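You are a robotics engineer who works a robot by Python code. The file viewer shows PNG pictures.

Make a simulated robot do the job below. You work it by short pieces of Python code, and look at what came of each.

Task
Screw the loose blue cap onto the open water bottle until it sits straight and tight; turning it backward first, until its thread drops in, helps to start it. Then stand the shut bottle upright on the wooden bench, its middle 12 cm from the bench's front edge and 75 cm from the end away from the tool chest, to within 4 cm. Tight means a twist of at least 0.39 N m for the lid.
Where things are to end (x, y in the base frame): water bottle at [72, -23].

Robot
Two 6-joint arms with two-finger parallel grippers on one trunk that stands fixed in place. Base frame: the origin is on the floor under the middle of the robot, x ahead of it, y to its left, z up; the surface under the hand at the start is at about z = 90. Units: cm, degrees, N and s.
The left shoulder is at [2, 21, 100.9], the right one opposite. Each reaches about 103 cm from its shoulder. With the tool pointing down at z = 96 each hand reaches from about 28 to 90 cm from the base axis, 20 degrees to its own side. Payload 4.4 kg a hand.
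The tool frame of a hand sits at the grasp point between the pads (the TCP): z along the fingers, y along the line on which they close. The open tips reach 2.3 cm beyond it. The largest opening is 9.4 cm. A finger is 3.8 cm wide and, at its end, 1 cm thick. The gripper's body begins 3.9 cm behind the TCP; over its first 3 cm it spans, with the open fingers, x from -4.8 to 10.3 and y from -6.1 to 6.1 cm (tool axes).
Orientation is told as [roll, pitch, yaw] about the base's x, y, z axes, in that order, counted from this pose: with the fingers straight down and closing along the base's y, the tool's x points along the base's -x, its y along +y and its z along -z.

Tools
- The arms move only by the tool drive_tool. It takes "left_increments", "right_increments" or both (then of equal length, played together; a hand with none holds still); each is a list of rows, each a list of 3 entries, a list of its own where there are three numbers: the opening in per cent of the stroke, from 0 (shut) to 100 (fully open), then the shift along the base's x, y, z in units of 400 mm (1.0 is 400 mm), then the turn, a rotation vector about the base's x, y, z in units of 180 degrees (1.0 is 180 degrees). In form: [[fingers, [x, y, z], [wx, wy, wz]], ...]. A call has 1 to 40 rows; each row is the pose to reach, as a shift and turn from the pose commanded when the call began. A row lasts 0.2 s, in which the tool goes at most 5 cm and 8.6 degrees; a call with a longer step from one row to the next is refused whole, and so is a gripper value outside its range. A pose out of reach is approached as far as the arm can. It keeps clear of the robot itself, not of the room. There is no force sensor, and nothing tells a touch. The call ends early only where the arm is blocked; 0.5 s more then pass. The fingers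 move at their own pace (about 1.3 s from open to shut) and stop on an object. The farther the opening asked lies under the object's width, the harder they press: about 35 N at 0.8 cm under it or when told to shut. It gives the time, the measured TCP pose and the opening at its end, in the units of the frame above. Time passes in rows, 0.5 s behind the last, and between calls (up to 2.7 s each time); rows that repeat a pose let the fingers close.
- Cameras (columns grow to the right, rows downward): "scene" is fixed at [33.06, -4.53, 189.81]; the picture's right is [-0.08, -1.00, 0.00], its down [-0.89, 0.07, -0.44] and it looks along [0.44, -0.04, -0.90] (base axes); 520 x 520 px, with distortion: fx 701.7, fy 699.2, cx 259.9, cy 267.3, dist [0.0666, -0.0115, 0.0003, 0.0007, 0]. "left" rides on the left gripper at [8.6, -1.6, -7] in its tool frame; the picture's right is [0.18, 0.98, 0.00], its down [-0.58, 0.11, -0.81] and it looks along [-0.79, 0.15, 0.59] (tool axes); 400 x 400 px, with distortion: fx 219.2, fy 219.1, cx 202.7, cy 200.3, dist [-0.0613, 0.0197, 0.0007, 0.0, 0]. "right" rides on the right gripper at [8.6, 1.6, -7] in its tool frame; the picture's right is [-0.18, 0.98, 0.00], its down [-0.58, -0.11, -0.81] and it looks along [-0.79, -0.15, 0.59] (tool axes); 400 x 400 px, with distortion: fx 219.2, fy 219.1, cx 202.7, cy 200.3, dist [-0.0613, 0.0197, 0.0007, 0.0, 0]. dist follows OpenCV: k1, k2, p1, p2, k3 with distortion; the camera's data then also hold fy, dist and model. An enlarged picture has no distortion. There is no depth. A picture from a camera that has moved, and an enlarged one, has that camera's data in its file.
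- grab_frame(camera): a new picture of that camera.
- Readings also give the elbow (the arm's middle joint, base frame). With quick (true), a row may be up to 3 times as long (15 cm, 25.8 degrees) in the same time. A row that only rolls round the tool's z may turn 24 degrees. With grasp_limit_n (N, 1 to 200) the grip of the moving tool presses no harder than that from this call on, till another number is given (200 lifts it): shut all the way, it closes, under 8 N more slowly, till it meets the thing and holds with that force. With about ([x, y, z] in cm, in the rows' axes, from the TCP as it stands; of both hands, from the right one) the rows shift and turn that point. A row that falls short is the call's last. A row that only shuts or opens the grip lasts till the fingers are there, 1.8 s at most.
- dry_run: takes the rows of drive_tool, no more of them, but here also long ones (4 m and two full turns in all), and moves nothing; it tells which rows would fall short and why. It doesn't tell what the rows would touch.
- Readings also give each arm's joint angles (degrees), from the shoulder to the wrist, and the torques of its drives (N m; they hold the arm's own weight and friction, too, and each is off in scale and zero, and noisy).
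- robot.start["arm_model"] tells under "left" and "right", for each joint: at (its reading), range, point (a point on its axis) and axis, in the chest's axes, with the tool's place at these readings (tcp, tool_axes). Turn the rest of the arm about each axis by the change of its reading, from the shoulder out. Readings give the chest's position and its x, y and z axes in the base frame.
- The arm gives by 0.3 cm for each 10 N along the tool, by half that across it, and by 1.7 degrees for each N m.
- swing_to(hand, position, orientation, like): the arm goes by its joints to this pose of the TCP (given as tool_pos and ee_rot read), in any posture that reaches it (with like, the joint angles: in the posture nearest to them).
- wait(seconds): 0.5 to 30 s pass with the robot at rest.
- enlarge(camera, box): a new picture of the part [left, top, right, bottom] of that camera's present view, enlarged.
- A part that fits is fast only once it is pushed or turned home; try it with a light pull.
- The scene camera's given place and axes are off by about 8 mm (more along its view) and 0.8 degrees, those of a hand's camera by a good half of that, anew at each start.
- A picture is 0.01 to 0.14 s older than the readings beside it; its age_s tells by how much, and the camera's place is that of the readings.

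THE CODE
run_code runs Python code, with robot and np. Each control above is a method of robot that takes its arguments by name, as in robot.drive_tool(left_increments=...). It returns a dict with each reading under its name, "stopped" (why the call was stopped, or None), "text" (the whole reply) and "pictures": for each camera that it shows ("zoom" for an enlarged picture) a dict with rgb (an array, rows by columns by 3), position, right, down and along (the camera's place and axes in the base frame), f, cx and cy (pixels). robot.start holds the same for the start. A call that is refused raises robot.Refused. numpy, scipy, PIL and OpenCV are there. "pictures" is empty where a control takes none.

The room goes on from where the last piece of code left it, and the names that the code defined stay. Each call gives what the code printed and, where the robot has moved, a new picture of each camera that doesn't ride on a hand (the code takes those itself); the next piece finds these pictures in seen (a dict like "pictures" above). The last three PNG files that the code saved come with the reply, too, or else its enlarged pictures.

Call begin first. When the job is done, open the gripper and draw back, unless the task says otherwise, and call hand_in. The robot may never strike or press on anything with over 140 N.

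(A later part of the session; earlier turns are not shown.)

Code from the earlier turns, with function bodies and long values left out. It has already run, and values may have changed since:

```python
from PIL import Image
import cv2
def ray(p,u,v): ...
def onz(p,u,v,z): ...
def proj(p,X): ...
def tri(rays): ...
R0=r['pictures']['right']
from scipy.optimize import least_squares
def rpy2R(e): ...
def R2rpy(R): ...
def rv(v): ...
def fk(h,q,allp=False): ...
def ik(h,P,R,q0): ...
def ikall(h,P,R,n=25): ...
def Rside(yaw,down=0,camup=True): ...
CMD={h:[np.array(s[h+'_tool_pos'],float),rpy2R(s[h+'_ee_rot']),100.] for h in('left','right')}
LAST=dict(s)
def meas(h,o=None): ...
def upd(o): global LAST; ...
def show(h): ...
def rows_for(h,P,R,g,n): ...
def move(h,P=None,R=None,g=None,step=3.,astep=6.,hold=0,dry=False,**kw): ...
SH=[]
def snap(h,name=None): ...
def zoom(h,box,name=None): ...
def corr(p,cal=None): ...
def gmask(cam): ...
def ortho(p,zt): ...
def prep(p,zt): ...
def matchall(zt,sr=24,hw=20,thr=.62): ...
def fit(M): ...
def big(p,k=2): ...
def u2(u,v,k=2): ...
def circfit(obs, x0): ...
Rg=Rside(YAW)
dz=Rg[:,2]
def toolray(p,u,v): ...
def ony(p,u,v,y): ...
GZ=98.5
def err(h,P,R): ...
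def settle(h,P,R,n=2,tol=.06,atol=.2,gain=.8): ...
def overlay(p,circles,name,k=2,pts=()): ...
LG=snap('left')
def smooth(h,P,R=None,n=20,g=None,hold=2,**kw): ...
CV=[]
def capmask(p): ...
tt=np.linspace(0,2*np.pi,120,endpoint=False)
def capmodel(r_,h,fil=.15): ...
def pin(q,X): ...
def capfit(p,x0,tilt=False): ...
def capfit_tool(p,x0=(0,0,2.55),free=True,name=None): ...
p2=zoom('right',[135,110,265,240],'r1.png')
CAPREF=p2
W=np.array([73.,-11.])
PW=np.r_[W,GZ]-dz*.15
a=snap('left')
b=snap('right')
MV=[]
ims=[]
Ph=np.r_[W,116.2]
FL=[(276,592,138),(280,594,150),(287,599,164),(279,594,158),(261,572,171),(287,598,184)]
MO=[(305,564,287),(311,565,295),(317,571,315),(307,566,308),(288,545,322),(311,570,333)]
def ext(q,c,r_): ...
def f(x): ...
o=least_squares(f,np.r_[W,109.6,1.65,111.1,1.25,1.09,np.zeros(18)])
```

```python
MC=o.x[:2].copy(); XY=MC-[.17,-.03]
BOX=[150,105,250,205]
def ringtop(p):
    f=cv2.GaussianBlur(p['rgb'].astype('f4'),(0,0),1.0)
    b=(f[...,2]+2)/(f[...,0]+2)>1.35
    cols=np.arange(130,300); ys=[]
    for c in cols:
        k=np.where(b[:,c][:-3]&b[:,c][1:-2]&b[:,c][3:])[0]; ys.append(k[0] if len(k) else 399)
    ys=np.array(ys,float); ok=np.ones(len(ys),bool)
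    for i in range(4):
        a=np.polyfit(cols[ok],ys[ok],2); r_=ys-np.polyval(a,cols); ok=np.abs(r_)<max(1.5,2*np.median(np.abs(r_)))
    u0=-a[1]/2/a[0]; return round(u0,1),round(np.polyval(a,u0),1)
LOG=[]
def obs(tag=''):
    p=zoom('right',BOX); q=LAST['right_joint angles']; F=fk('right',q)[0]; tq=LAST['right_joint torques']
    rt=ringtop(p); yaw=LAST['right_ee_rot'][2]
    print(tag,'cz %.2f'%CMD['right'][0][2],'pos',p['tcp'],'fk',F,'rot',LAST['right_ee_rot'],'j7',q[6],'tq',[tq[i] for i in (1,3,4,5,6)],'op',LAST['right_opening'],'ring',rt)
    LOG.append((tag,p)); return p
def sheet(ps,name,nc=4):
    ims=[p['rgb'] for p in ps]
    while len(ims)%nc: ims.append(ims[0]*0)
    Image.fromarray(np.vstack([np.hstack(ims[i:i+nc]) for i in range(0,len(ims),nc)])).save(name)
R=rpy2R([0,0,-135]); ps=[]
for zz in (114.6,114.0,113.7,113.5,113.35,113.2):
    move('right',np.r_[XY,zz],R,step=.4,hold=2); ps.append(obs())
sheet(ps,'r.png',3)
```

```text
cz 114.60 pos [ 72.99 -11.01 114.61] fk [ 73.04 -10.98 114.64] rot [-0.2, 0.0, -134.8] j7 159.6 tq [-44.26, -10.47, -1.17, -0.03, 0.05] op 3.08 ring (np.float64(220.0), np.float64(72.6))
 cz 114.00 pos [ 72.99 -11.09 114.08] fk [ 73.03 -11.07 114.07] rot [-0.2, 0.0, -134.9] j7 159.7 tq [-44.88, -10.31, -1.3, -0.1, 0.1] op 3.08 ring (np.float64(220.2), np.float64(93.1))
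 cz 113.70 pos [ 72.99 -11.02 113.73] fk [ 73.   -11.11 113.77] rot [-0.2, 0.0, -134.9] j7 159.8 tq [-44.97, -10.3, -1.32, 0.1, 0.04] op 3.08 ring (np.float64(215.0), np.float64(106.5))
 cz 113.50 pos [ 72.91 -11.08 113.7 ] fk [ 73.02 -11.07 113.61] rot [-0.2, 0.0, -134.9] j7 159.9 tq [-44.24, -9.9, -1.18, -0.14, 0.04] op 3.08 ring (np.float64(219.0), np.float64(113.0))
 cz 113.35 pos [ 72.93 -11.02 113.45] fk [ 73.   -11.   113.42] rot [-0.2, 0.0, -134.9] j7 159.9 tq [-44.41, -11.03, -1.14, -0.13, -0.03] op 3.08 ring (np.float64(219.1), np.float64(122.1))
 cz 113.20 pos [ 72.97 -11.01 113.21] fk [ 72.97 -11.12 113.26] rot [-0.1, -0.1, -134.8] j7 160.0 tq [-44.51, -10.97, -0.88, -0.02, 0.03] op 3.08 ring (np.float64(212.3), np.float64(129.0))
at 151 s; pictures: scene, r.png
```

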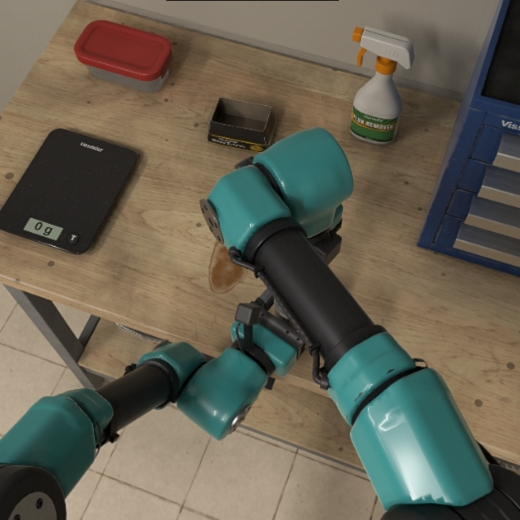

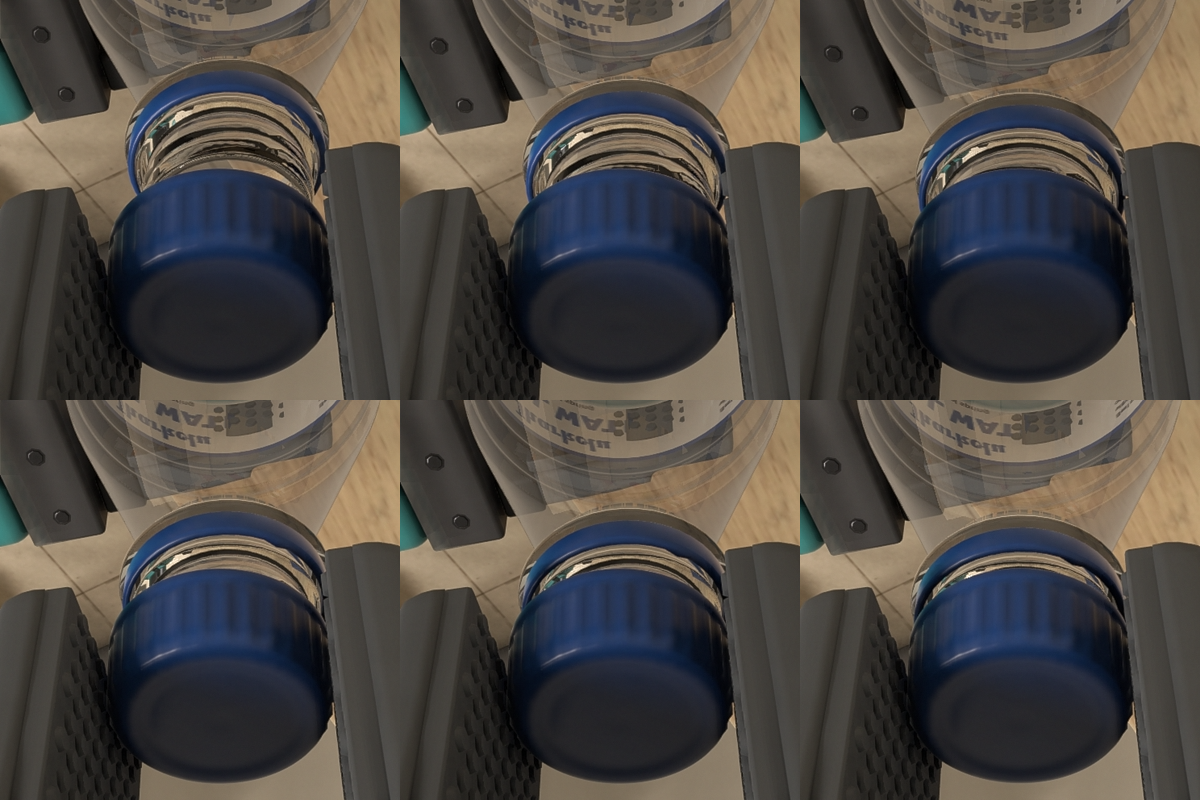

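```python
ps=[]
for zz in (113.1,113.0,112.9,112.8):
    move('right',np.r_[XY,zz],R,step=.4,hold=2); ps.append(obs())
    if LAST['right_joint torques'][1]>-42: break
sheet(ps,'r.png',4)
```

```text
cz 113.10 pos [ 73.02 -11.11 113.14] fk [ 73.03 -11.05 113.2 ] rot [-0.2, -0.1, -134.8] j7 159.9 tq [-42.77, -9.98, -1.04, -0.34, -0.03] op 3.08 ring (np.float64(212.1), np.float64(129.2))
 cz 113.00 pos [ 73.02 -11.11 113.13] fk [ 73.03 -11.05 113.2 ] rot [-0.2, -0.1, -134.8] j7 159.9 tq [-41.9, -9.91, -1.08, -0.23, -0.05] op 3.08 ring (np.float64(212.2), np.float64(129.1))
at 152 s; pictures: scene, r.png
```

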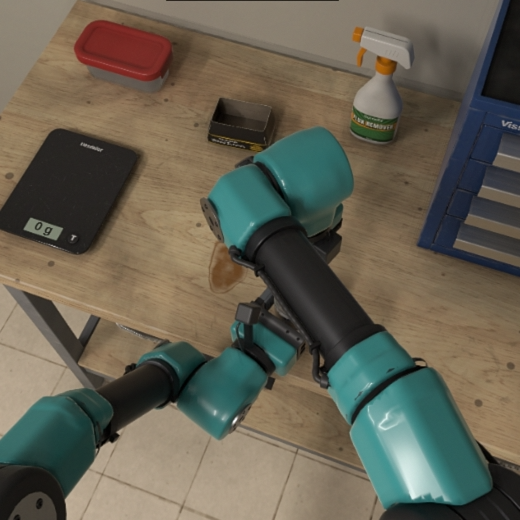

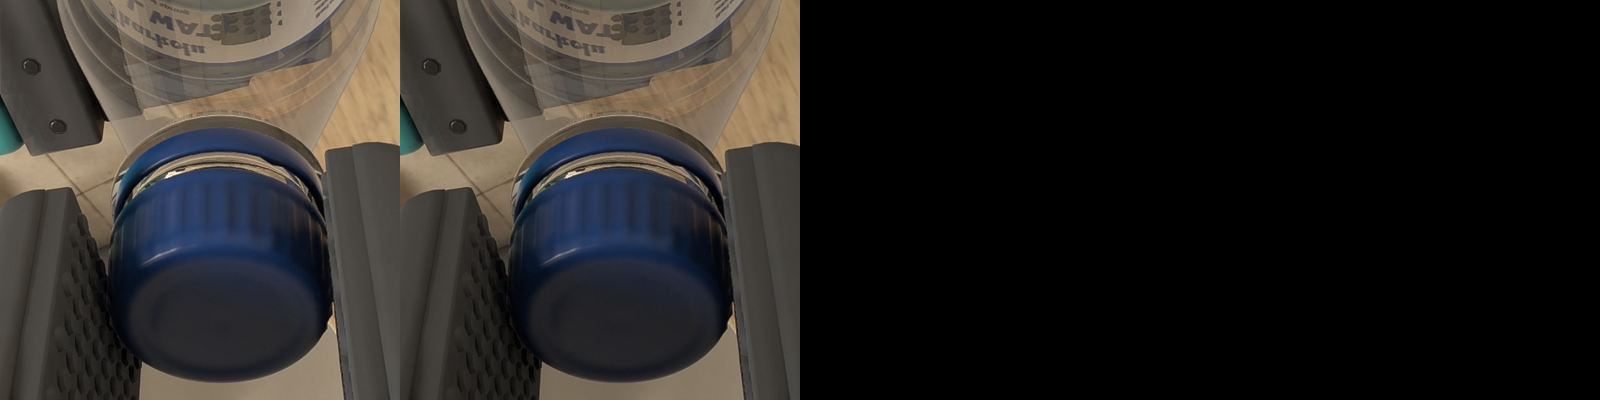

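```python
YW=-135.
def turn(dy,zz=None,astep=7.,hold=1,xy=None,**kw):
    global YW
    P=CMD['right'][0].copy()
    if zz is not None: P[2]=zz
    if xy is not None: P[:2]=xy
    YW+=dy
    return move('right',P,rpy2R([0,0,YW]),astep=astep,hold=hold,**kw)
ps=[]
for i in range(8):
    turn(20,112.97); ps.append(obs('%.0f'%YW))
    if abs(LAST['right_joint torques'][6])>.3: break
sheet(ps,'r.png',4)
```

```text
-115 cz 112.97 pos [ 73.09 -11.16 113.  ] fk [ 73.02 -11.08 113.16] rot [-0.1, -0.1, -115.9] j7 141.0 tq [-41.52, -8.83, -1.02, -0.03, -0.41] op 3.09 ring (np.float64(212.0), np.float64(130.8))
at 153 s; pictures: scene, r.png
```

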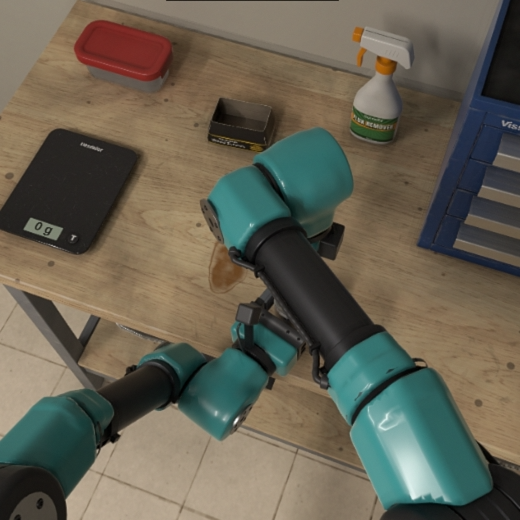

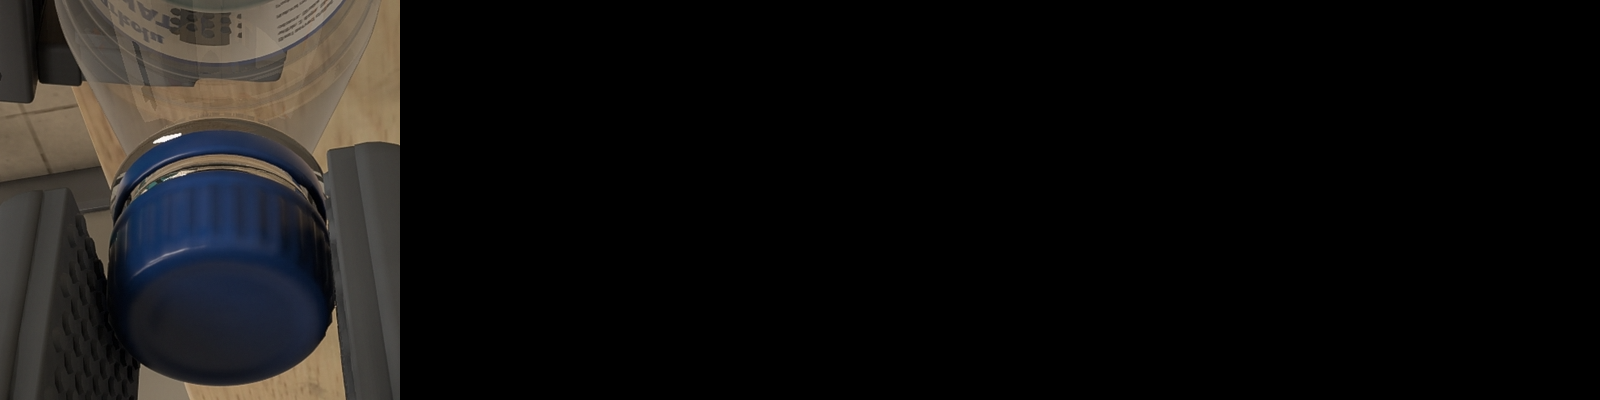

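```python
T=[]
for i in range(5):
    upd(robot.wait(seconds=.5)); T.append(LAST['right_joint torques']+LAST['left_joint torques'])
print(np.array(T)); p=obs(); show('left')
Image.fromarray(np.hstack([big(LOG[-3][1]),big(p)])).save('r.png')
a=snap('left'); Image.fromarray(np.hstack([big(LG),big(a)])).save('l.png')
```

```text
[[-11.39 -41.41  -2.14  -8.27  -0.99  -0.09  -0.28 -10.66 -30.04   0.34  -5.27   0.58   1.1   -0.09]
 [-11.38 -41.76  -2.79  -9.22  -1.06  -0.12  -0.29 -10.33 -30.54   0.22  -5.33   0.58   1.12  -0.12]
 [-11.62 -41.63  -2.41  -8.54  -1.06  -0.04  -0.29 -10.35 -29.97   0.13  -5.63   0.58   1.09  -0.14]
 [-10.91 -41.35  -1.69  -8.98  -0.92  -0.04  -0.26 -10.42 -30.28   0.09  -5.57   0.58   1.06  -0.08]
 [-11.54 -41.59  -1.92  -9.43  -0.9   -0.08  -0.33 -10.54 -30.38   0.08  -5.55   0.64   1.13  -0.08]]
 cz 112.97 pos [ 73.1  -11.17 113.  ] fk [ 73.06 -11.09 113.22] rot [-0.1, -0.1, -115.8] j7 141.0 tq [-41.59, -9.43, -0.9, -0.08, -0.33] op 3.05 ring (np.float64(211.5), np.float64(130.6))
left t 155.7 pos [72.95, -10.93, 98.44] rot [82.0, 89.9, -139.5] open 6.04 q [-12.0, 56.2, 0.0, 92.9, 144.1, 50.3, 2.8] tq [-10.54, -30.38, 0.08, -5.55, 0.64, 1.13, -0.08] | cmd [ 72.89 -10.9   98.45] [-138.   90.    0.]
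at 156 s; pictures: scene, r.png, l.png
```

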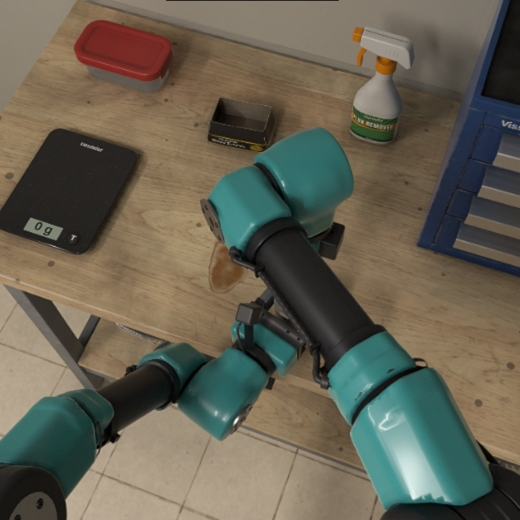

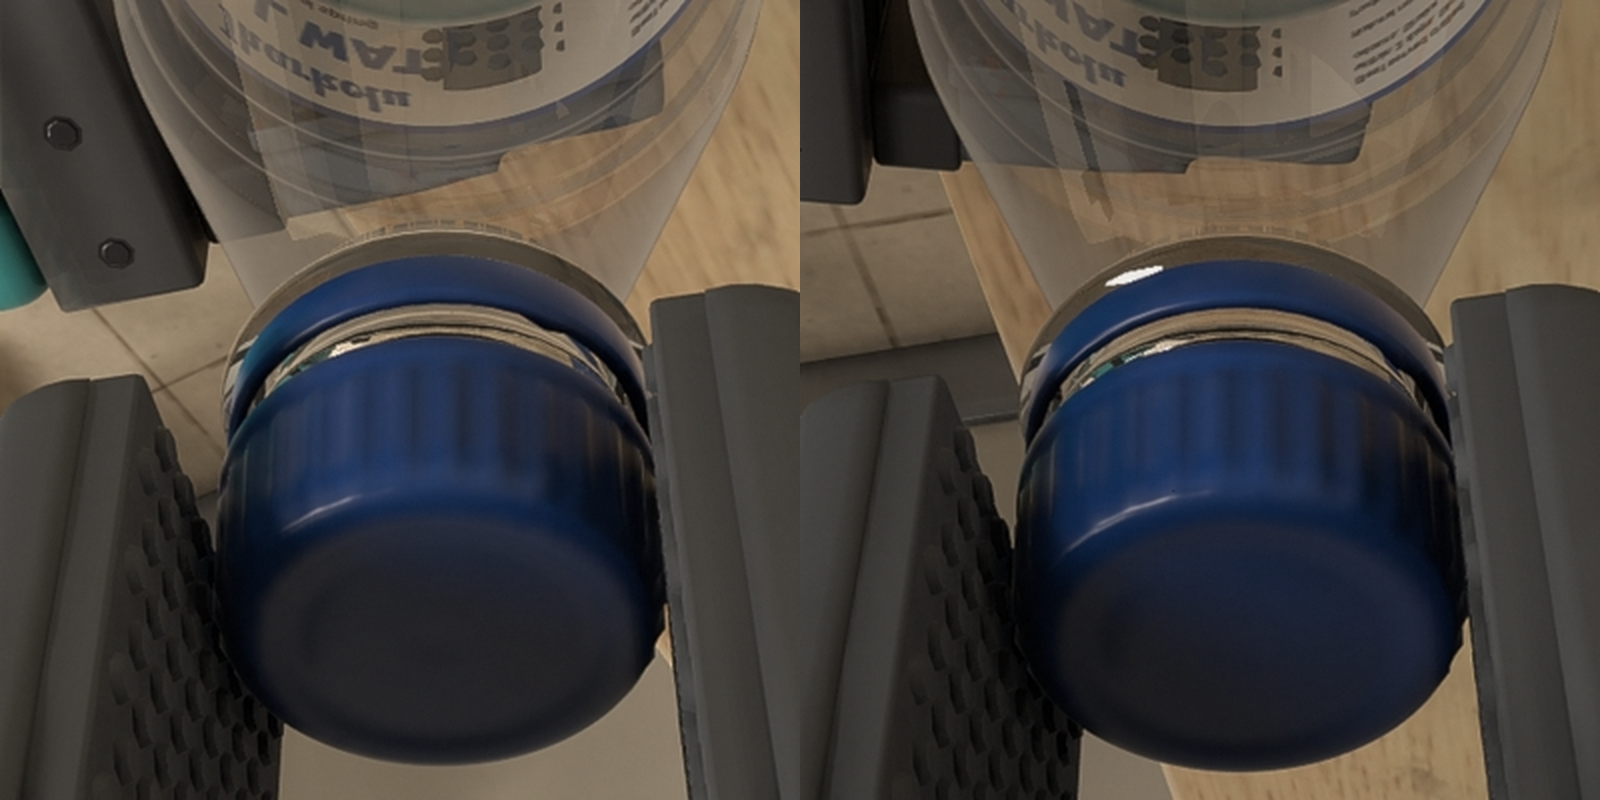

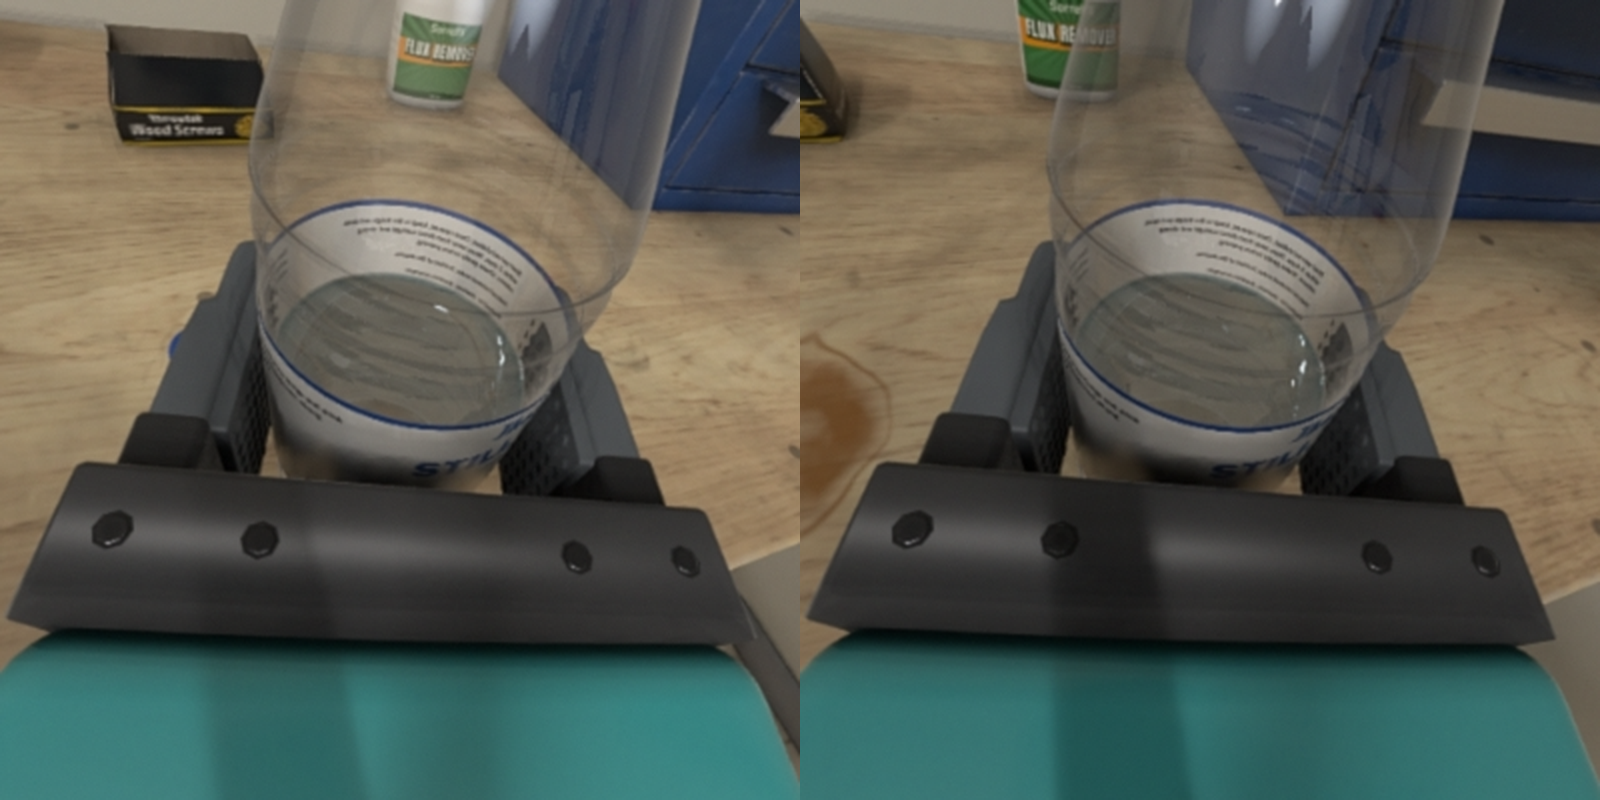

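```python
ANG=np.arange(-50,50.01,.25)
def unwrap(p,z0=1.85,z1=2.3,r_=1.54,x0=0.):
    q=corr(p); a=np.radians(ANG+10); zs=np.linspace(z0,z1,12)
    X=np.array([[[x0+r_*np.cos(t),r_*np.sin(t),zz] for t in a] for zz in zs]).reshape(-1,3)
    uv=pin(q,X@p['R'].T+p['tcp']).reshape(len(zs),len(a),2).astype('f4')
    g=cv2.remap(p['rgb'].astype('f4').mean(2),uv[...,0],uv[...,1],cv2.INTER_LINEAR).mean(0)
    from scipy.ndimage import gaussian_filter1d as gf
    g=np.log(g+2); return gf(g,2)-gf(g,20)
def ribphase(p,per):
    g=unwrap(p)*np.hanning(len(ANG)); c=(g*np.exp(2j*np.pi*ANG/per)).sum(); return np.angle(c)/2/np.pi*per,abs(c)
pers=np.arange(6,16,.1)
for t,p in LOG[-5:]:
    am=[ribphase(p,k)[1] for k in pers]; k=pers[np.argmax(am)]; print(t,k,max(am),ribphase(p,10),ribphase(p,9))
ps=[]
for dy in (-2,-3,-3,-3):
    turn(dy,hold=2); p=obs('%.0f'%YW); ps.append(p); print('   ribs',ribphase(p,10),ribphase(p,9),LAST['left_joint torques'][4:])
sheet(ps,'r.png',4)
```

```text
11.69999999999998 5.928481716231488 (np.float64(0.6158075442258284), np.float64(3.187158475152603)) (np.float64(-0.3400063127793368), np.float64(0.07002704974875615))
 11.999999999999979 6.7967609621693565 (np.float64(-3.0553703475006966), np.float64(2.8717429602816513)) (np.float64(-0.6749471327560929), np.float64(0.6260326226905897))
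 11.999999999999979 6.8558992412120565 (np.float64(-3.0504188500215497), np.float64(2.8458762965725417)) (np.float64(-0.47720086653938887), np.float64(0.5914416988815211))
-115 11.79999999999998 6.095900040878258 (np.float64(4.460455619431912), np.float64(2.6157961330709516)) (np.float64(2.036248112771094), np.float64(1.139687463984614))
 11.79999999999998 6.366383831481023 (np.float64(4.257846079452957), np.float64(2.7779374829640715)) (np.float64(1.6101032492627012), np.float64(1.1072985265195117))
-117 cz 112.97 pos [ 73.08 -11.17 113.  ] fk [ 73.02 -11.08 113.16] rot [-0.2, -0.1, -116.9] j7 142.1 tq [-41.88, -9.43, -0.94, -0.1, 0.07] op 3.05 ring (np.float64(211.4), np.float64(130.8))
   ribs (np.float64(4.4730539475968065), np.float64(2.017650489675443)) (np.float64(1.3984502106863959), np.float64(0.5784292666521705)) [0.78, 1.06, -0.1]
-120 cz 112.97 pos [ 73.06 -11.17 113.  ] fk [ 73.   -11.11 113.21] rot [0.0, 0.0, -119.8] j7 145.0 tq [-41.85, -8.93, -1.03, -0.09, 0.08] op 3.05 ring (np.float64(211.5), np.float64(131.1))
   ribs (np.float64(-1.6868379465394057), np.float64(1.2443116560744645)) (np.float64(2.955590904505565), np.float64(0.4286109496482315)) [0.85, 1.08, -0.11]
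-123 cz 112.97 pos [ 73.1  -11.17 112.99] fk [ 73.05 -11.22 113.18] rot [-0.2, -0.1, -123.0] j7 148.1 tq [-41.65, -8.24, -1.13, -0.29, 0.16] op 3.05 ring (np.float64(211.7), np.float64(131.1))
   ribs (np.float64(0.5982628902737637), np.float64(2.4998540392524657)) (np.float64(3.050087159943701), np.float64(1.2600660076450934)) [0.78, 1.25, -0.12]
-126 cz 112.97 pos [ 73.07 -11.17 112.99] fk [ 73.02 -11.08 113.16] rot [-0.1, -0.1, -125.9] j7 151.0 tq [-41.27, -8.85, -0.95, -0.03, 0.0] op 3.05 ring (np.float64(211.7), np.float64(131.4))
   ribs (np.float64(0.6904990464788658), np.float64(2.5665928413532115)) (np.float64(3.2978911378043887), np.float64(1.0371280930571198)) [0.72, 1.07, -0.07]
at 159 s; pictures: scene, r.png
```

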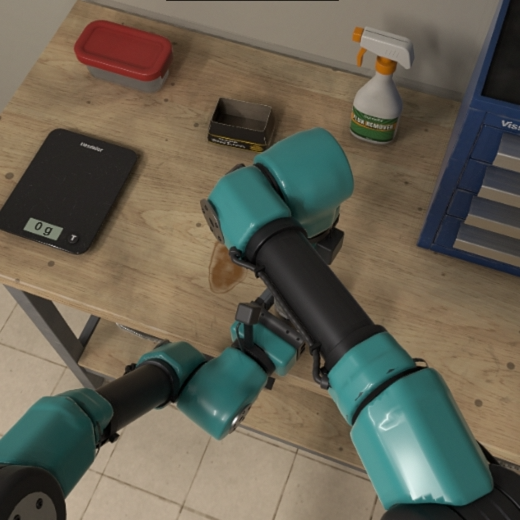

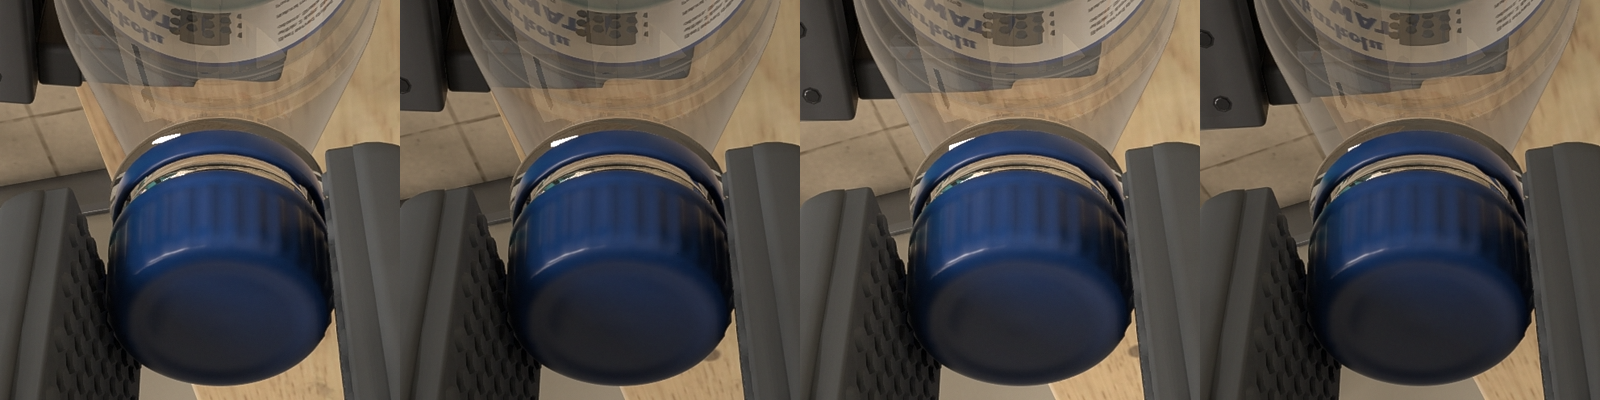

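```python
for t,p in LOG[-14:]:
    print(t,R2rpy(p['R'])[2].round(1),np.round(ribphase(p,12),2))
print(ribphase(CAPREF,12))
U=np.array([unwrap(p) for t,p in LOG[-14:]]); im=np.clip(128+U*1200,0,255).astype('u1')
Image.fromarray(np.repeat(np.repeat(im,30,0),2,1)).save('u.png')
```

```text
-134.8 [4.87 6.91]
 -134.9 [2.12 6.91]
 -134.9 [0.88 6.73]
 -134.9 [0.96 7.86]
 -134.9 [0.93 7.46]
 -134.8 [1.2  5.81]
 -134.8 [-2.67  6.8 ]
 -134.8 [-2.64  6.86]
-115 -115.9 [5.03 6.05]
 -115.8 [4.76 6.3 ]
-117 -116.9 [4.8  4.57]
-120 -119.8 [-1.93  3.79]
-123 -123.0 [0.35 6.75]
-126 -125.9 [1.02 6.65]
(np.float64(-1.7999412465784514), np.float64(4.029734394257634))
at 159 s; pictures: u.png
```

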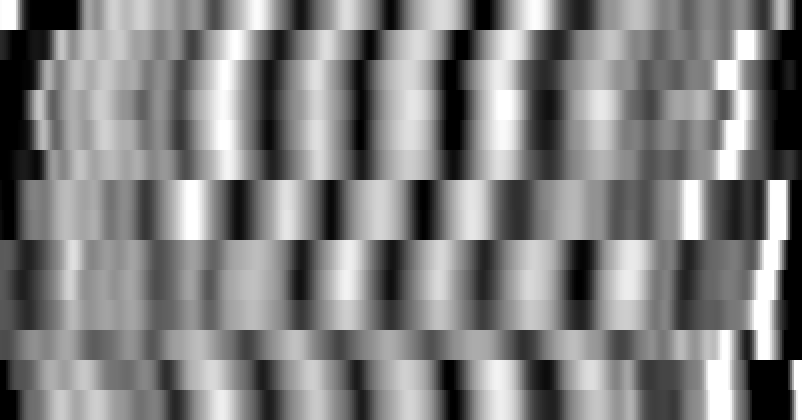

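```python
def camtcp(p):
    A=np.stack([p['right'],p['down'],p['along']],1); U_,_,V=np.linalg.svd(A); A=U_@V
    At=R0['R_t'] if 'R_t' in R0 else None
    Rt=A@ACT.T; return np.array(p['position'])-Rt@PCT,Rt
RVs=[p for p in SH if p['cam']=='right']+CV+MV
ACT=np.mean([p['R'].T@np.stack([p['right'],p['down'],p['along']],1) for p in RVs],0); PCT=np.mean([p['R'].T@(p['position']-p['tcp']) for p in RVs],0)
print(PCT,np.std([p['R'].T@(p['position']-p['tcp']) for p in RVs],0))
def fixed(p):
    q=dict(p); q['position']=p['tcp']+p['R']@PCT; q['right'],q['down'],q['along']=(p['R']@ACT).T; return q
for t,p in LOG[-14:]:
    print(t,R2rpy(p['R'])[2].round(1),np.round(ribphase(fixed(p),12),2),p['tcp'],camtcp(p)[0])
U=np.array([unwrap(fixed(p)) for t,p in LOG[-14:]]); im=np.clip(128+U*1200,0,255).astype('u1')
Image.fromarray(np.repeat(np.repeat(im,30,0),2,1)).save('u.png')
```

```text
[ 8.59  1.58 -6.96] [0.08 0.08 0.1 ]
 -134.8 [-1.64  6.79] [ 72.99 -11.01 114.61] [ 73.2  -11.07 114.72]
 -134.9 [-1.65  6.76] [ 72.99 -11.09 114.08] [ 73.11 -11.14 114.1 ]
 -134.9 [-1.63  6.9 ] [ 72.99 -11.02 113.73] [ 73.04 -11.06 113.74]
 -134.9 [-1.66  6.66] [ 72.91 -11.08 113.7 ] [ 73.15 -11.   113.67]
 -134.9 [-1.63  6.77] [ 72.93 -11.02 113.45] [ 73.08 -11.   113.48]
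 -134.8 [-1.57  6.66] [ 72.97 -11.01 113.21] [ 73.   -11.07 113.26]
 -134.8 [-1.6   6.68] [ 73.02 -11.11 113.14] [ 73.09 -11.03 113.26]
 -134.8 [-1.59  6.78] [ 73.02 -11.11 113.13] [ 73.09 -11.03 113.26]
-115 -115.9 [2.21 6.17] [ 73.09 -11.16 113.  ] [ 73.22 -11.11 113.14]
 -115.8 [2.27 6.37] [ 73.1  -11.17 113.  ] [ 73.22 -11.11 113.14]
-117 -116.9 [2.24 6.  ] [ 73.08 -11.17 113.  ] [ 73.16 -11.16 113.17]
-120 -119.8 [2.24 5.92] [ 73.06 -11.17 113.  ] [ 72.99 -11.09 113.19]
-123 -123.0 [2.3  5.82] [ 73.1  -11.17 112.99] [ 73.19 -10.99 113.09]
-126 -125.9 [2.39 6.01] [ 73.07 -11.17 112.99] [ 73.13 -11.07 113.05]
at 159 s; pictures: u.png
```

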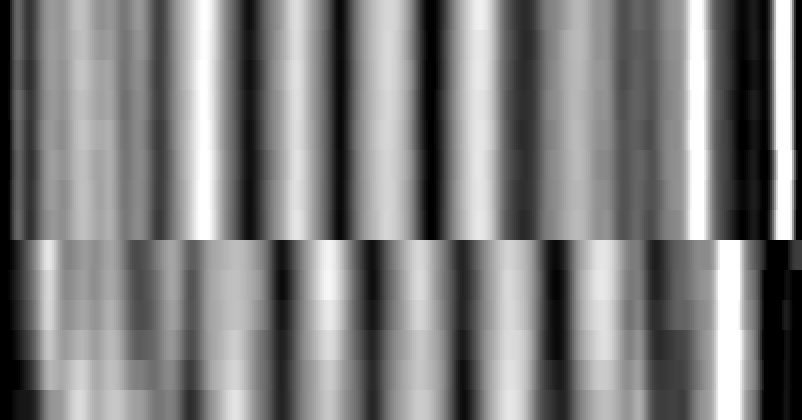

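```python
def tq(n=4):
    T=[LAST['right_joint torques']+LAST['left_joint torques']]
    for i in range(n-1):
        upd(robot.wait(seconds=.5)); T.append(LAST['right_joint torques']+LAST['left_joint torques'])
    return np.mean(T,0)
def captop(p):
    f=cv2.GaussianBlur(p['rgb'].astype('f4'),(0,0),1.0)
    b=((f[...,2]+2)/(f[...,0]+2))[:,205:235].mean(1)
    k=350+np.where(b[350:]>0.95)[0].max(); 
    return round(k+(b[k]-.95)/(b[k]-b[min(k+1,399)]+1e-6),1)
def obs(tag='',n=1):
    T=tq(n); p=fixed(zoom('right',BOX)); q=LAST['right_joint angles']; F=fk('right',q)[0]
    rt=ringtop(p); lag=(YW-LAST['right_ee_rot'][2]+180)%360-180
    print('%s yaw %.0f cz %.2f'%(tag,YW,CMD['right'][0][2]),'pos',p['tcp'],'fk',F,'rp',LAST['right_ee_rot'][:2],'lag %.1f'%lag,'j7',q[6],'j2 %.1f j7tq %.2f'%(T[1],T[6]),'L',T[11:],'op',LAST['right_opening'],'ring %.1f %.1f'%rt,'cap',captop(p),'rib %.1f'%ribphase(p,12)[0])
    p['T']=T; p['ring']=rt; LOG.append((tag,p)); return p
ps=[]
turn(0,113.15,hold=2); ps.append(obs(n=2))
for dy in (4,3,2,2,2,2,3):
    turn(dy,hold=2); p=obs(n=2); ps.append(p)
    if p['T'][6]<-.17: break
sheet(ps,'r.png',4)
```

```text
yaw -126 cz 113.15 pos [ 73.08 -11.13 113.15] fk [ 73.1  -11.18 113.17] rp [-0.3, -0.1] lag -0.1 j7 150.9 j2 -47.0 j7tq -0.01 L [ 0.53  1.11 -0.17] op 3.05 ring 211.7 131.2 cap 383.2 rib 2.4
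 yaw -122 cz 113.15 pos [ 73.07 -11.13 113.15] fk [ 73.1  -11.18 113.17] rp [-0.1, -0.1] lag 0.5 j7 147.5 j2 -47.6 j7tq 0.06 L [ 0.45  0.99 -0.08] op 3.05 ring 211.8 131.2 cap 383.3 rib 2.3
 yaw -119 cz 113.15 pos [ 73.03 -11.08 113.27] fk [ 73.05 -11.15 113.34] rp [-0.1, -0.1] lag -0.1 j7 144.0 j2 -46.0 j7tq -0.07 L [ 0.69  0.99 -0.07] op 3.05 ring 210.5 125.7 cap 383.2 rib 2.2
 yaw -117 cz 113.15 pos [ 73.08 -11.09 113.15] fk [ 73.04 -11.13 113.28] rp [-0.1, -0.1] lag 0.2 j7 142.3 j2 -44.6 j7tq 0.10 L [ 0.81  1.07 -0.09] op 3.05 ring 211.0 127.6 cap 383.1 rib 2.2
 yaw -115 cz 113.15 pos [ 73.08 -11.09 113.15] fk [ 73.04 -11.13 113.28] rp [-0.1, -0.2] lag 0.3 j7 140.3 j2 -44.4 j7tq 0.04 L [ 0.81  1.06 -0.05] op 3.05 ring 211.3 127.7 cap 383.1 rib 2.3
 yaw -113 cz 113.15 pos [ 73.06 -10.96 113.25] fk [ 73.05 -11.08 113.17] rp [0.0, -0.1] lag 0.2 j7 138.3 j2 -44.4 j7tq 0.09 L [ 0.63  1.04 -0.16] op 3.05 ring 212.3 129.3 cap 383.1 rib 2.3
 yaw -111 cz 113.15 pos [ 73.05 -10.97 113.25] fk [ 73.05 -11.08 113.17] rp [-0.1, -0.2] lag 0.2 j7 136.3 j2 -44.6 j7tq 0.08 L [ 0.64  1.03 -0.11] op 3.05 ring 212.2 129.2 cap 383.2 rib 2.2
 yaw -108 cz 113.15 pos [ 72.97 -11.08 113.21] fk [ 73.02 -11.15 113.23] rp [0.0, -0.3] lag 0.2 j7 133.3 j2 -44.8 j7tq 0.08 L [ 0.79  1.02 -0.06] op 3.05 ring 211.2 125.8 cap 383.5 rib 2.2
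at 168 s; pictures: scene, r.png
```

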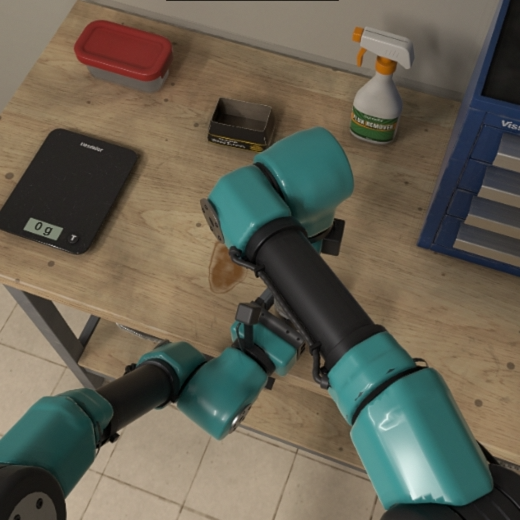

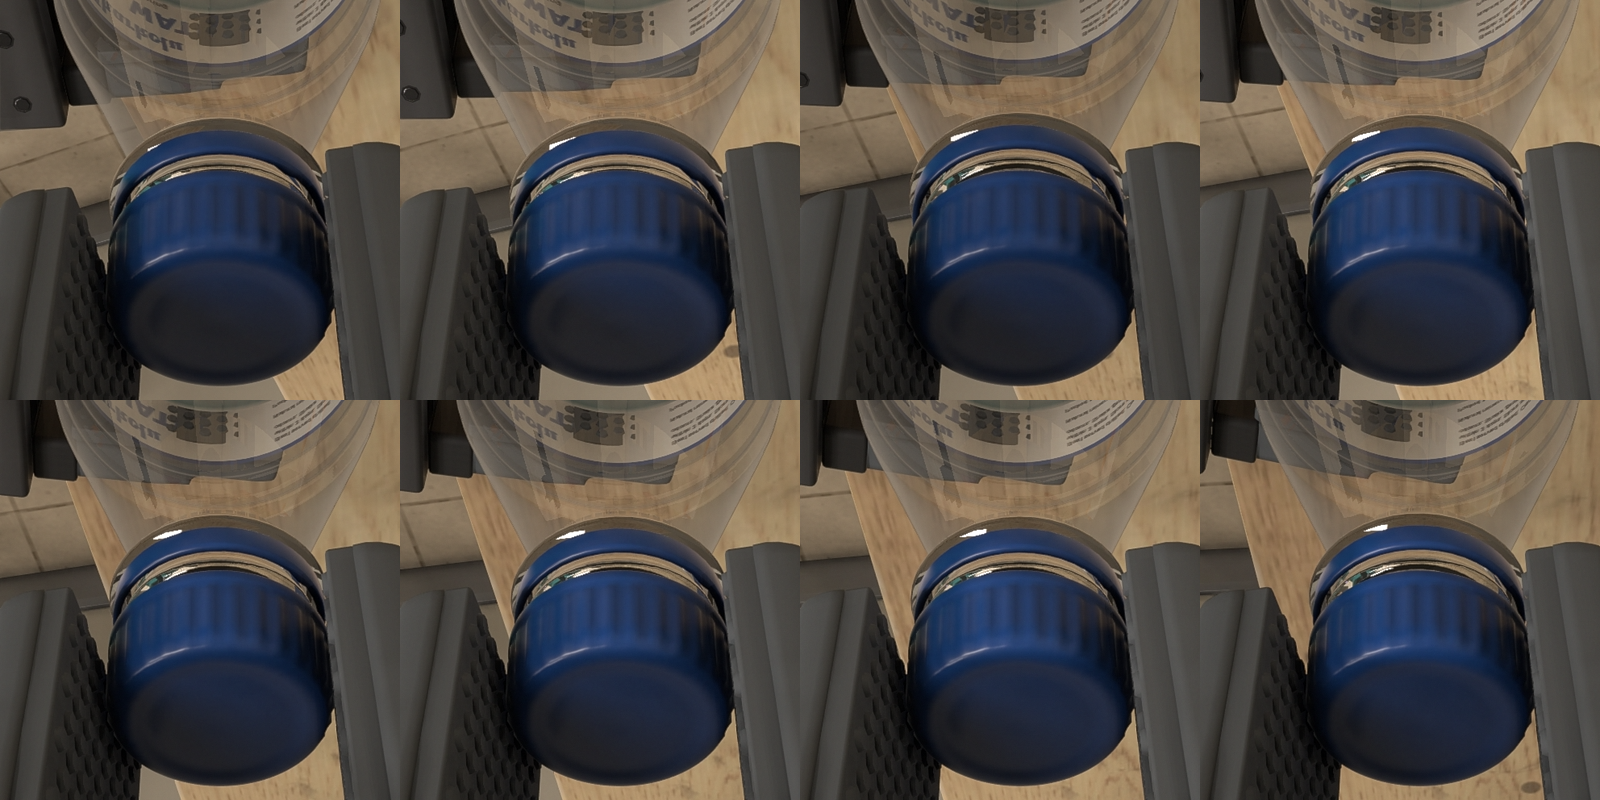

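```python
ps=[]
turn(0,113.05,hold=2); ps.append(obs(n=2))
turn(0,112.97,hold=2); ps.append(obs(n=2))
for dy in (2,2,2,2,3,3,3,3,4,4):
    turn(dy,hold=2); p=obs(n=2); ps.append(p)
    if p['T'][6]<-.15: break
sheet(ps,'r.png',4)
```

```text
yaw -108 cz 113.05 pos [ 73.07 -11.23 113.18] fk [ 73.   -11.1  113.16] rp [0.0, -0.2] lag 0.2 j7 133.3 j2 -44.2 j7tq 0.07 L [ 0.82  1.09 -0.04] op 3.05 ring 211.9 129.7 cap 383.5 rib 2.2
 yaw -108 cz 112.97 pos [ 73.07 -11.23 113.18] fk [ 73.04 -11.11 113.17] rp [0.0, -0.2] lag 0.2 j7 133.3 j2 -44.4 j7tq 0.03 L [ 0.81  1.08 -0.05] op 3.05 ring 211.6 129.7 cap 383.5 rib 2.1
 yaw -106 cz 112.97 pos [ 73.06 -11.23 113.18] fk [ 73.04 -11.11 113.17] rp [-0.1, -0.1] lag 0.3 j7 131.3 j2 -44.5 j7tq 0.09 L [ 0.8   1.08 -0.03] op 3.05 ring 211.8 129.4 cap 383.7 rib 2.1
 yaw -104 cz 112.97 pos [ 73.01 -11.01 113.18] fk [ 73.01 -11.12 113.17] rp [-0.1, -0.2] lag 0.2 j7 129.4 j2 -44.4 j7tq 0.05 L [ 0.68  1.1  -0.07] op 3.05 ring 212.9 131.8 cap 383.8 rib 2.0
 yaw -102 cz 112.97 pos [ 73.01 -11.02 113.18] fk [ 73.04 -11.11 113.17] rp [-0.1, -0.1] lag 0.2 j7 127.4 j2 -42.4 j7tq -0.01 L [ 0.74  1.03 -0.01] op 3.05 ring 212.9 132.0 cap 383.9 rib 2.0
 yaw -100 cz 112.97 pos [ 73.   -11.03 113.18] fk [ 73.03 -11.09 113.11] rp [0.0, -0.1] lag 0.3 j7 125.4 j2 -42.0 j7tq 0.05 L [ 0.77  1.02 -0.05] op 3.05 ring 212.4 132.0 cap 384.0 rib 1.9
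 yaw -97 cz 112.97 pos [ 73.   -11.04 113.18] fk [ 73.02 -11.14 113.22] rp [-0.1, 0.0] lag 0.2 j7 122.5 j2 -41.9 j7tq -0.01 L [ 0.81  1.05 -0.08] op 3.05 ring 212.8 131.9 cap 384.2 rib 1.9
 yaw -94 cz 112.97 pos [ 73.   -11.04 113.18] fk [ 73.05 -11.12 113.22] rp [0.0, 0.0] lag 0.3 j7 119.5 j2 -41.9 j7tq 0.04 L [ 0.79  1.04 -0.01] op 3.05 ring 213.2 131.6 cap 384.4 rib 1.8
 yaw -91 cz 112.97 pos [ 72.99 -11.05 113.18] fk [ 73.01 -11.11 113.16] rp [0.0, -0.1] lag 0.1 j7 116.5 j2 -40.1 j7tq 0.02 L [ 0.79  1.09 -0.03] op 3.05 ring 213.4 131.4 cap 384.6 rib 1.7
 yaw -88 cz 112.97 pos [ 72.99 -11.05 113.18] fk [ 73.01 -11.11 113.16] rp [0.1, -0.1] lag 0.4 j7 113.5 j2 -42.1 j7tq 0.01 L [0.81 1.08 0.04] op 3.05 ring 214.1 130.9 cap 384.7 rib 1.7
 yaw -84 cz 112.97 pos [ 72.99 -11.05 113.18] fk [ 73.01 -11.11 113.16] rp [0.0, 0.0] lag -0.2 j7 109.1 j2 -42.0 j7tq 0.01 L [0.86 1.06 0.03] op 3.05 ring 215.1 130.7 cap 384.8 rib 1.7
 yaw -80 cz 112.97 pos [ 72.99 -11.05 113.18] fk [ 73.01 -11.11 113.16] rp [0.0, 0.0] lag 0.2 j7 105.3 j2 -41.8 j7tq -0.03 L [ 0.83  1.07 -0.02] op 3.05 ring 215.2 130.3 cap 385.0 rib 1.6
at 183 s; pictures: scene, r.png
```

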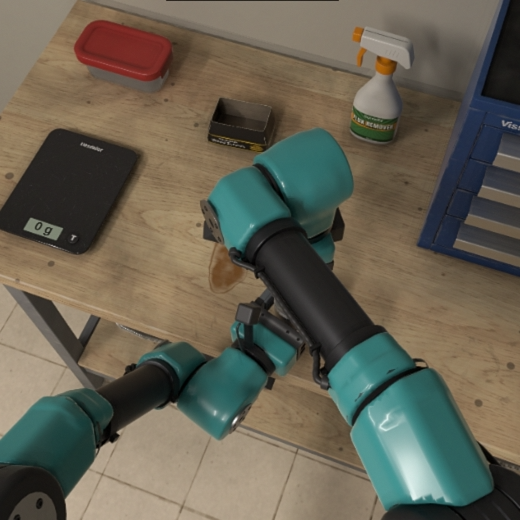

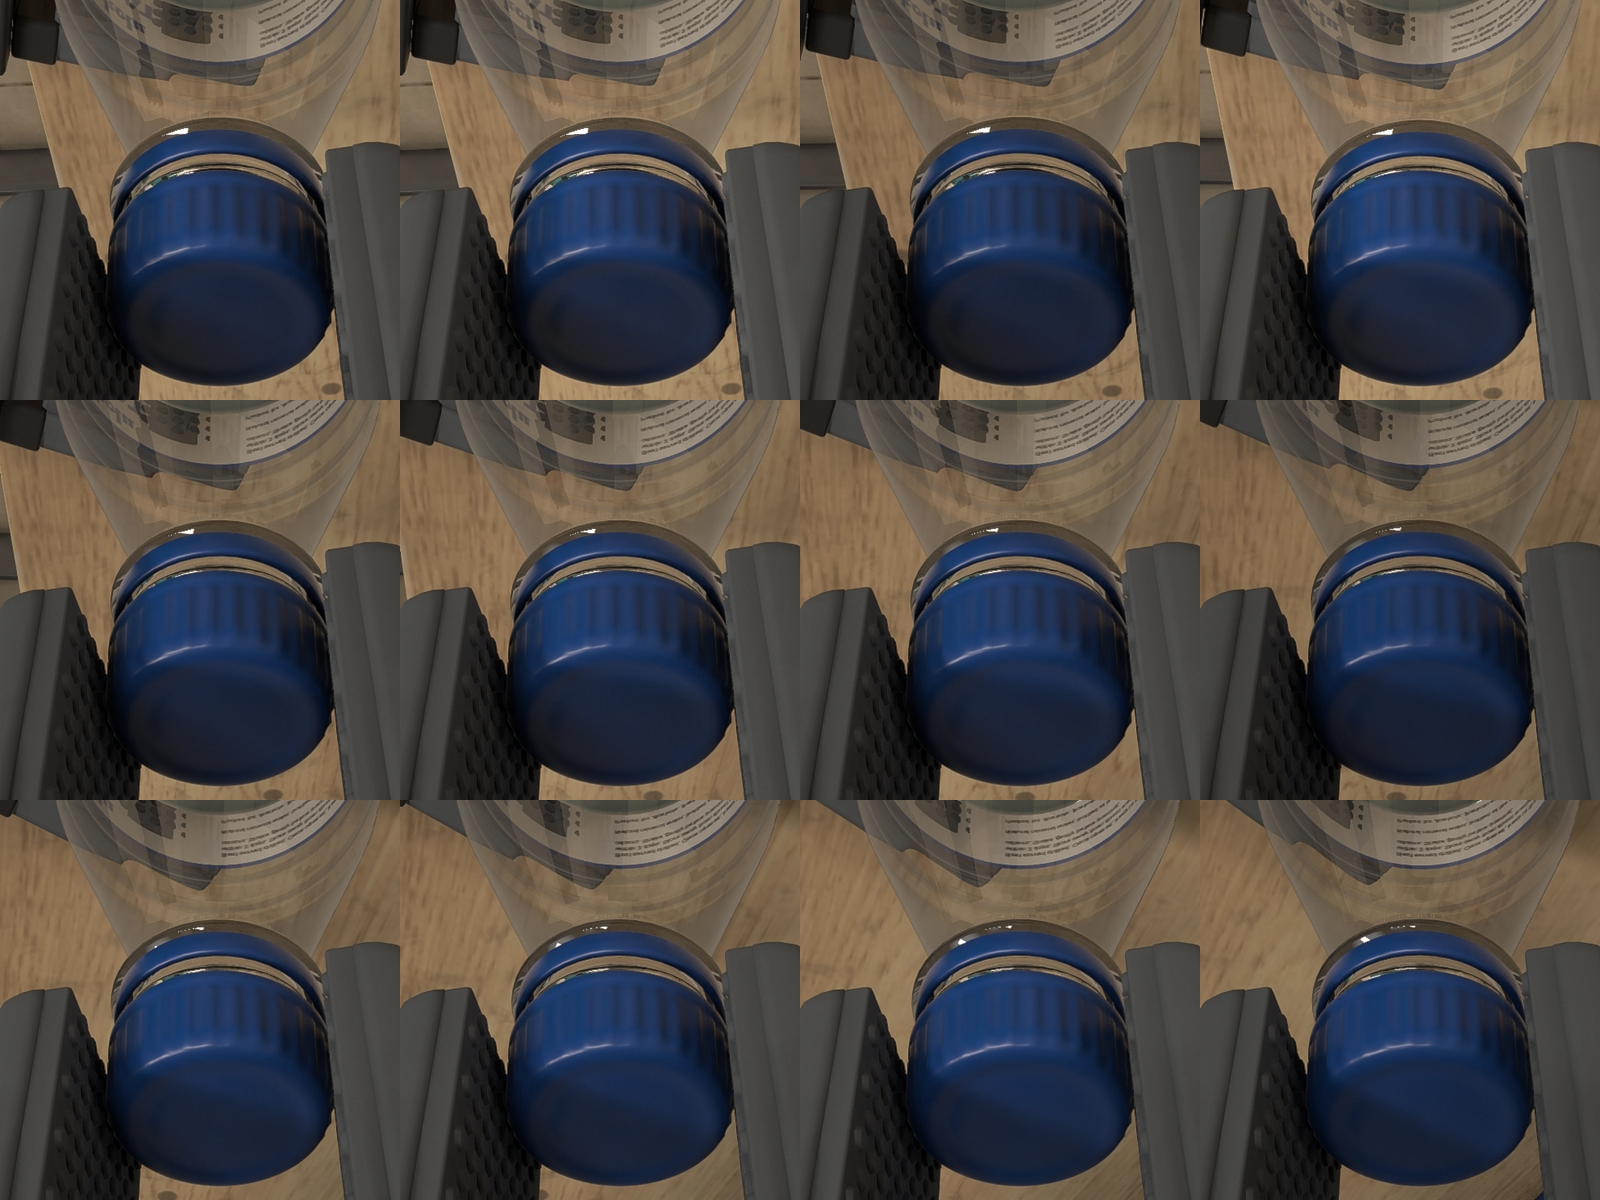

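```python
ps=[]
turn(0,113.6,hold=1)
turn(-138-YW,113.6,hold=2); ps.append(obs('lifted',n=2))
turn(0,113.2,hold=1); turn(0,112.97,hold=2); ps.append(obs('pressed',n=2))
for dy in (4,4,3,3,2,2,2,2,2):
    turn(dy,hold=2); p=obs(n=2); ps.append(p)
    if p['T'][6]<-.13: break
sheet(ps,'r.png',4)
```

```text
lifted yaw -138 cz 113.60 pos [ 73.22 -11.16 113.42] fk [ 73.14 -11.18 113.59] rp [-0.1, 0.0] lag 0.2 j7 163.1 j2 -44.9 j7tq -0.00 L [ 0.75  1.04 -0.01] op 3.05 ring 208.6 116.4 cap 383.4 rib 2.8
pressed yaw -138 cz 112.97 pos [ 73.1  -11.17 113.07] fk [ 73.04 -11.2  113.16] rp [-0.1, -0.1] lag 0.1 j7 163.2 j2 -42.0 j7tq 0.03 L [ 0.65  1.11 -0.04] op 3.05 ring 211.8 131.6 cap 383.4 rib 2.9
 yaw -134 cz 112.97 pos [ 73.07 -11.19 113.07] fk [ 73.03 -11.17 113.1 ] rp [-0.1, 0.0] lag 0.6 j7 159.7 j2 -42.3 j7tq -0.28 L [ 0.7   1.15 -0.04] op 3.05 ring 211.7 131.1 cap 383.3 rib 2.8
at 189 s; pictures: scene, r.png
```

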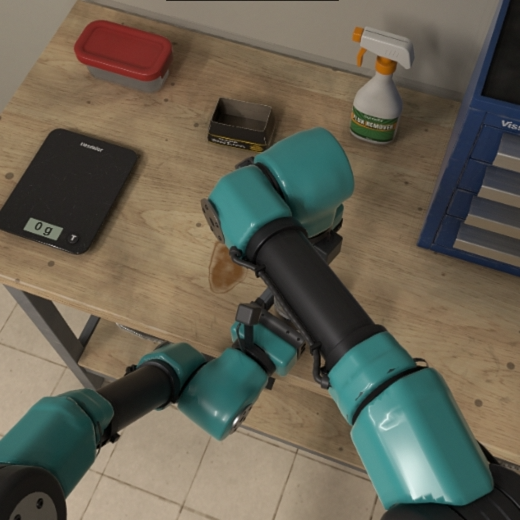

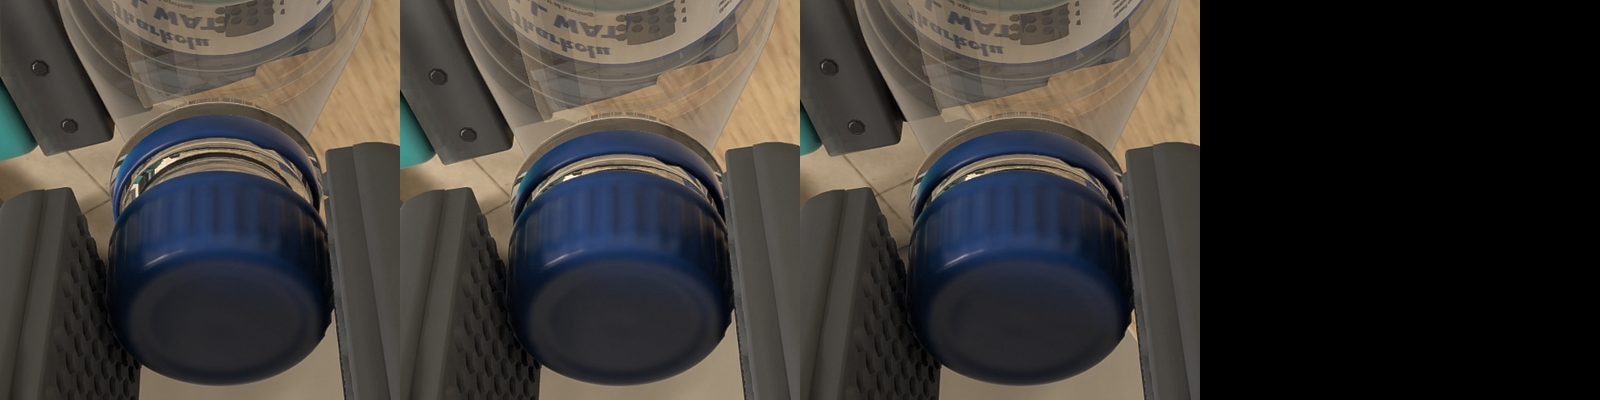

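```python
ps=[]
turn(-2.5,113.17,hold=2); ps.append(obs('ease',n=2))
turn(1,113.17,hold=2); ps.append(obs('ease',n=2))
turn(3,113.15,hold=2); p=obs('ease',n=2); ps.append(p)
if p['T'][6]>-.13:
    turn(4,113.1,hold=1); ps.append(obs(n=1))
    turn(3,112.98,hold=1); p=obs(n=2); ps.append(p)
    for i in range(23):
        if p['T'][6]<-.14: break
        turn(6,hold=1); p=obs(n=1); ps.append(p)
sheet(ps[-12:],'r.png',4)
```

```text
ease yaw -136 cz 113.17 pos [ 73.06 -11.19 113.07] fk [ 73.06 -11.16 113.1 ] rp [-0.1, 0.2] lag 0.0 j7 161.5 j2 -44.4 j7tq 0.07 L [ 0.84  1.12 -0.01] op 3.05 ring 211.9 131.3 cap 383.4 rib 2.9
ease yaw -136 cz 113.17 pos [ 73.07 -11.17 113.07] fk [ 73.01 -11.06 113.14] rp [-0.1, -0.1] lag 0.3 j7 160.8 j2 -44.5 j7tq -0.06 L [ 0.71  1.11 -0.04] op 3.05 ring 211.7 131.2 cap 383.3 rib 2.9
ease yaw -132 cz 113.15 pos [ 73.08 -11.18 113.07] fk [ 73.03 -11.17 113.1 ] rp [-0.1, -0.1] lag 0.4 j7 157.9 j2 -44.0 j7tq -0.30 L [ 0.51  1.01 -0.01] op 3.09 ring 211.6 130.4 cap 382.7 rib 4.4
at 193 s; pictures: scene, r.png
```

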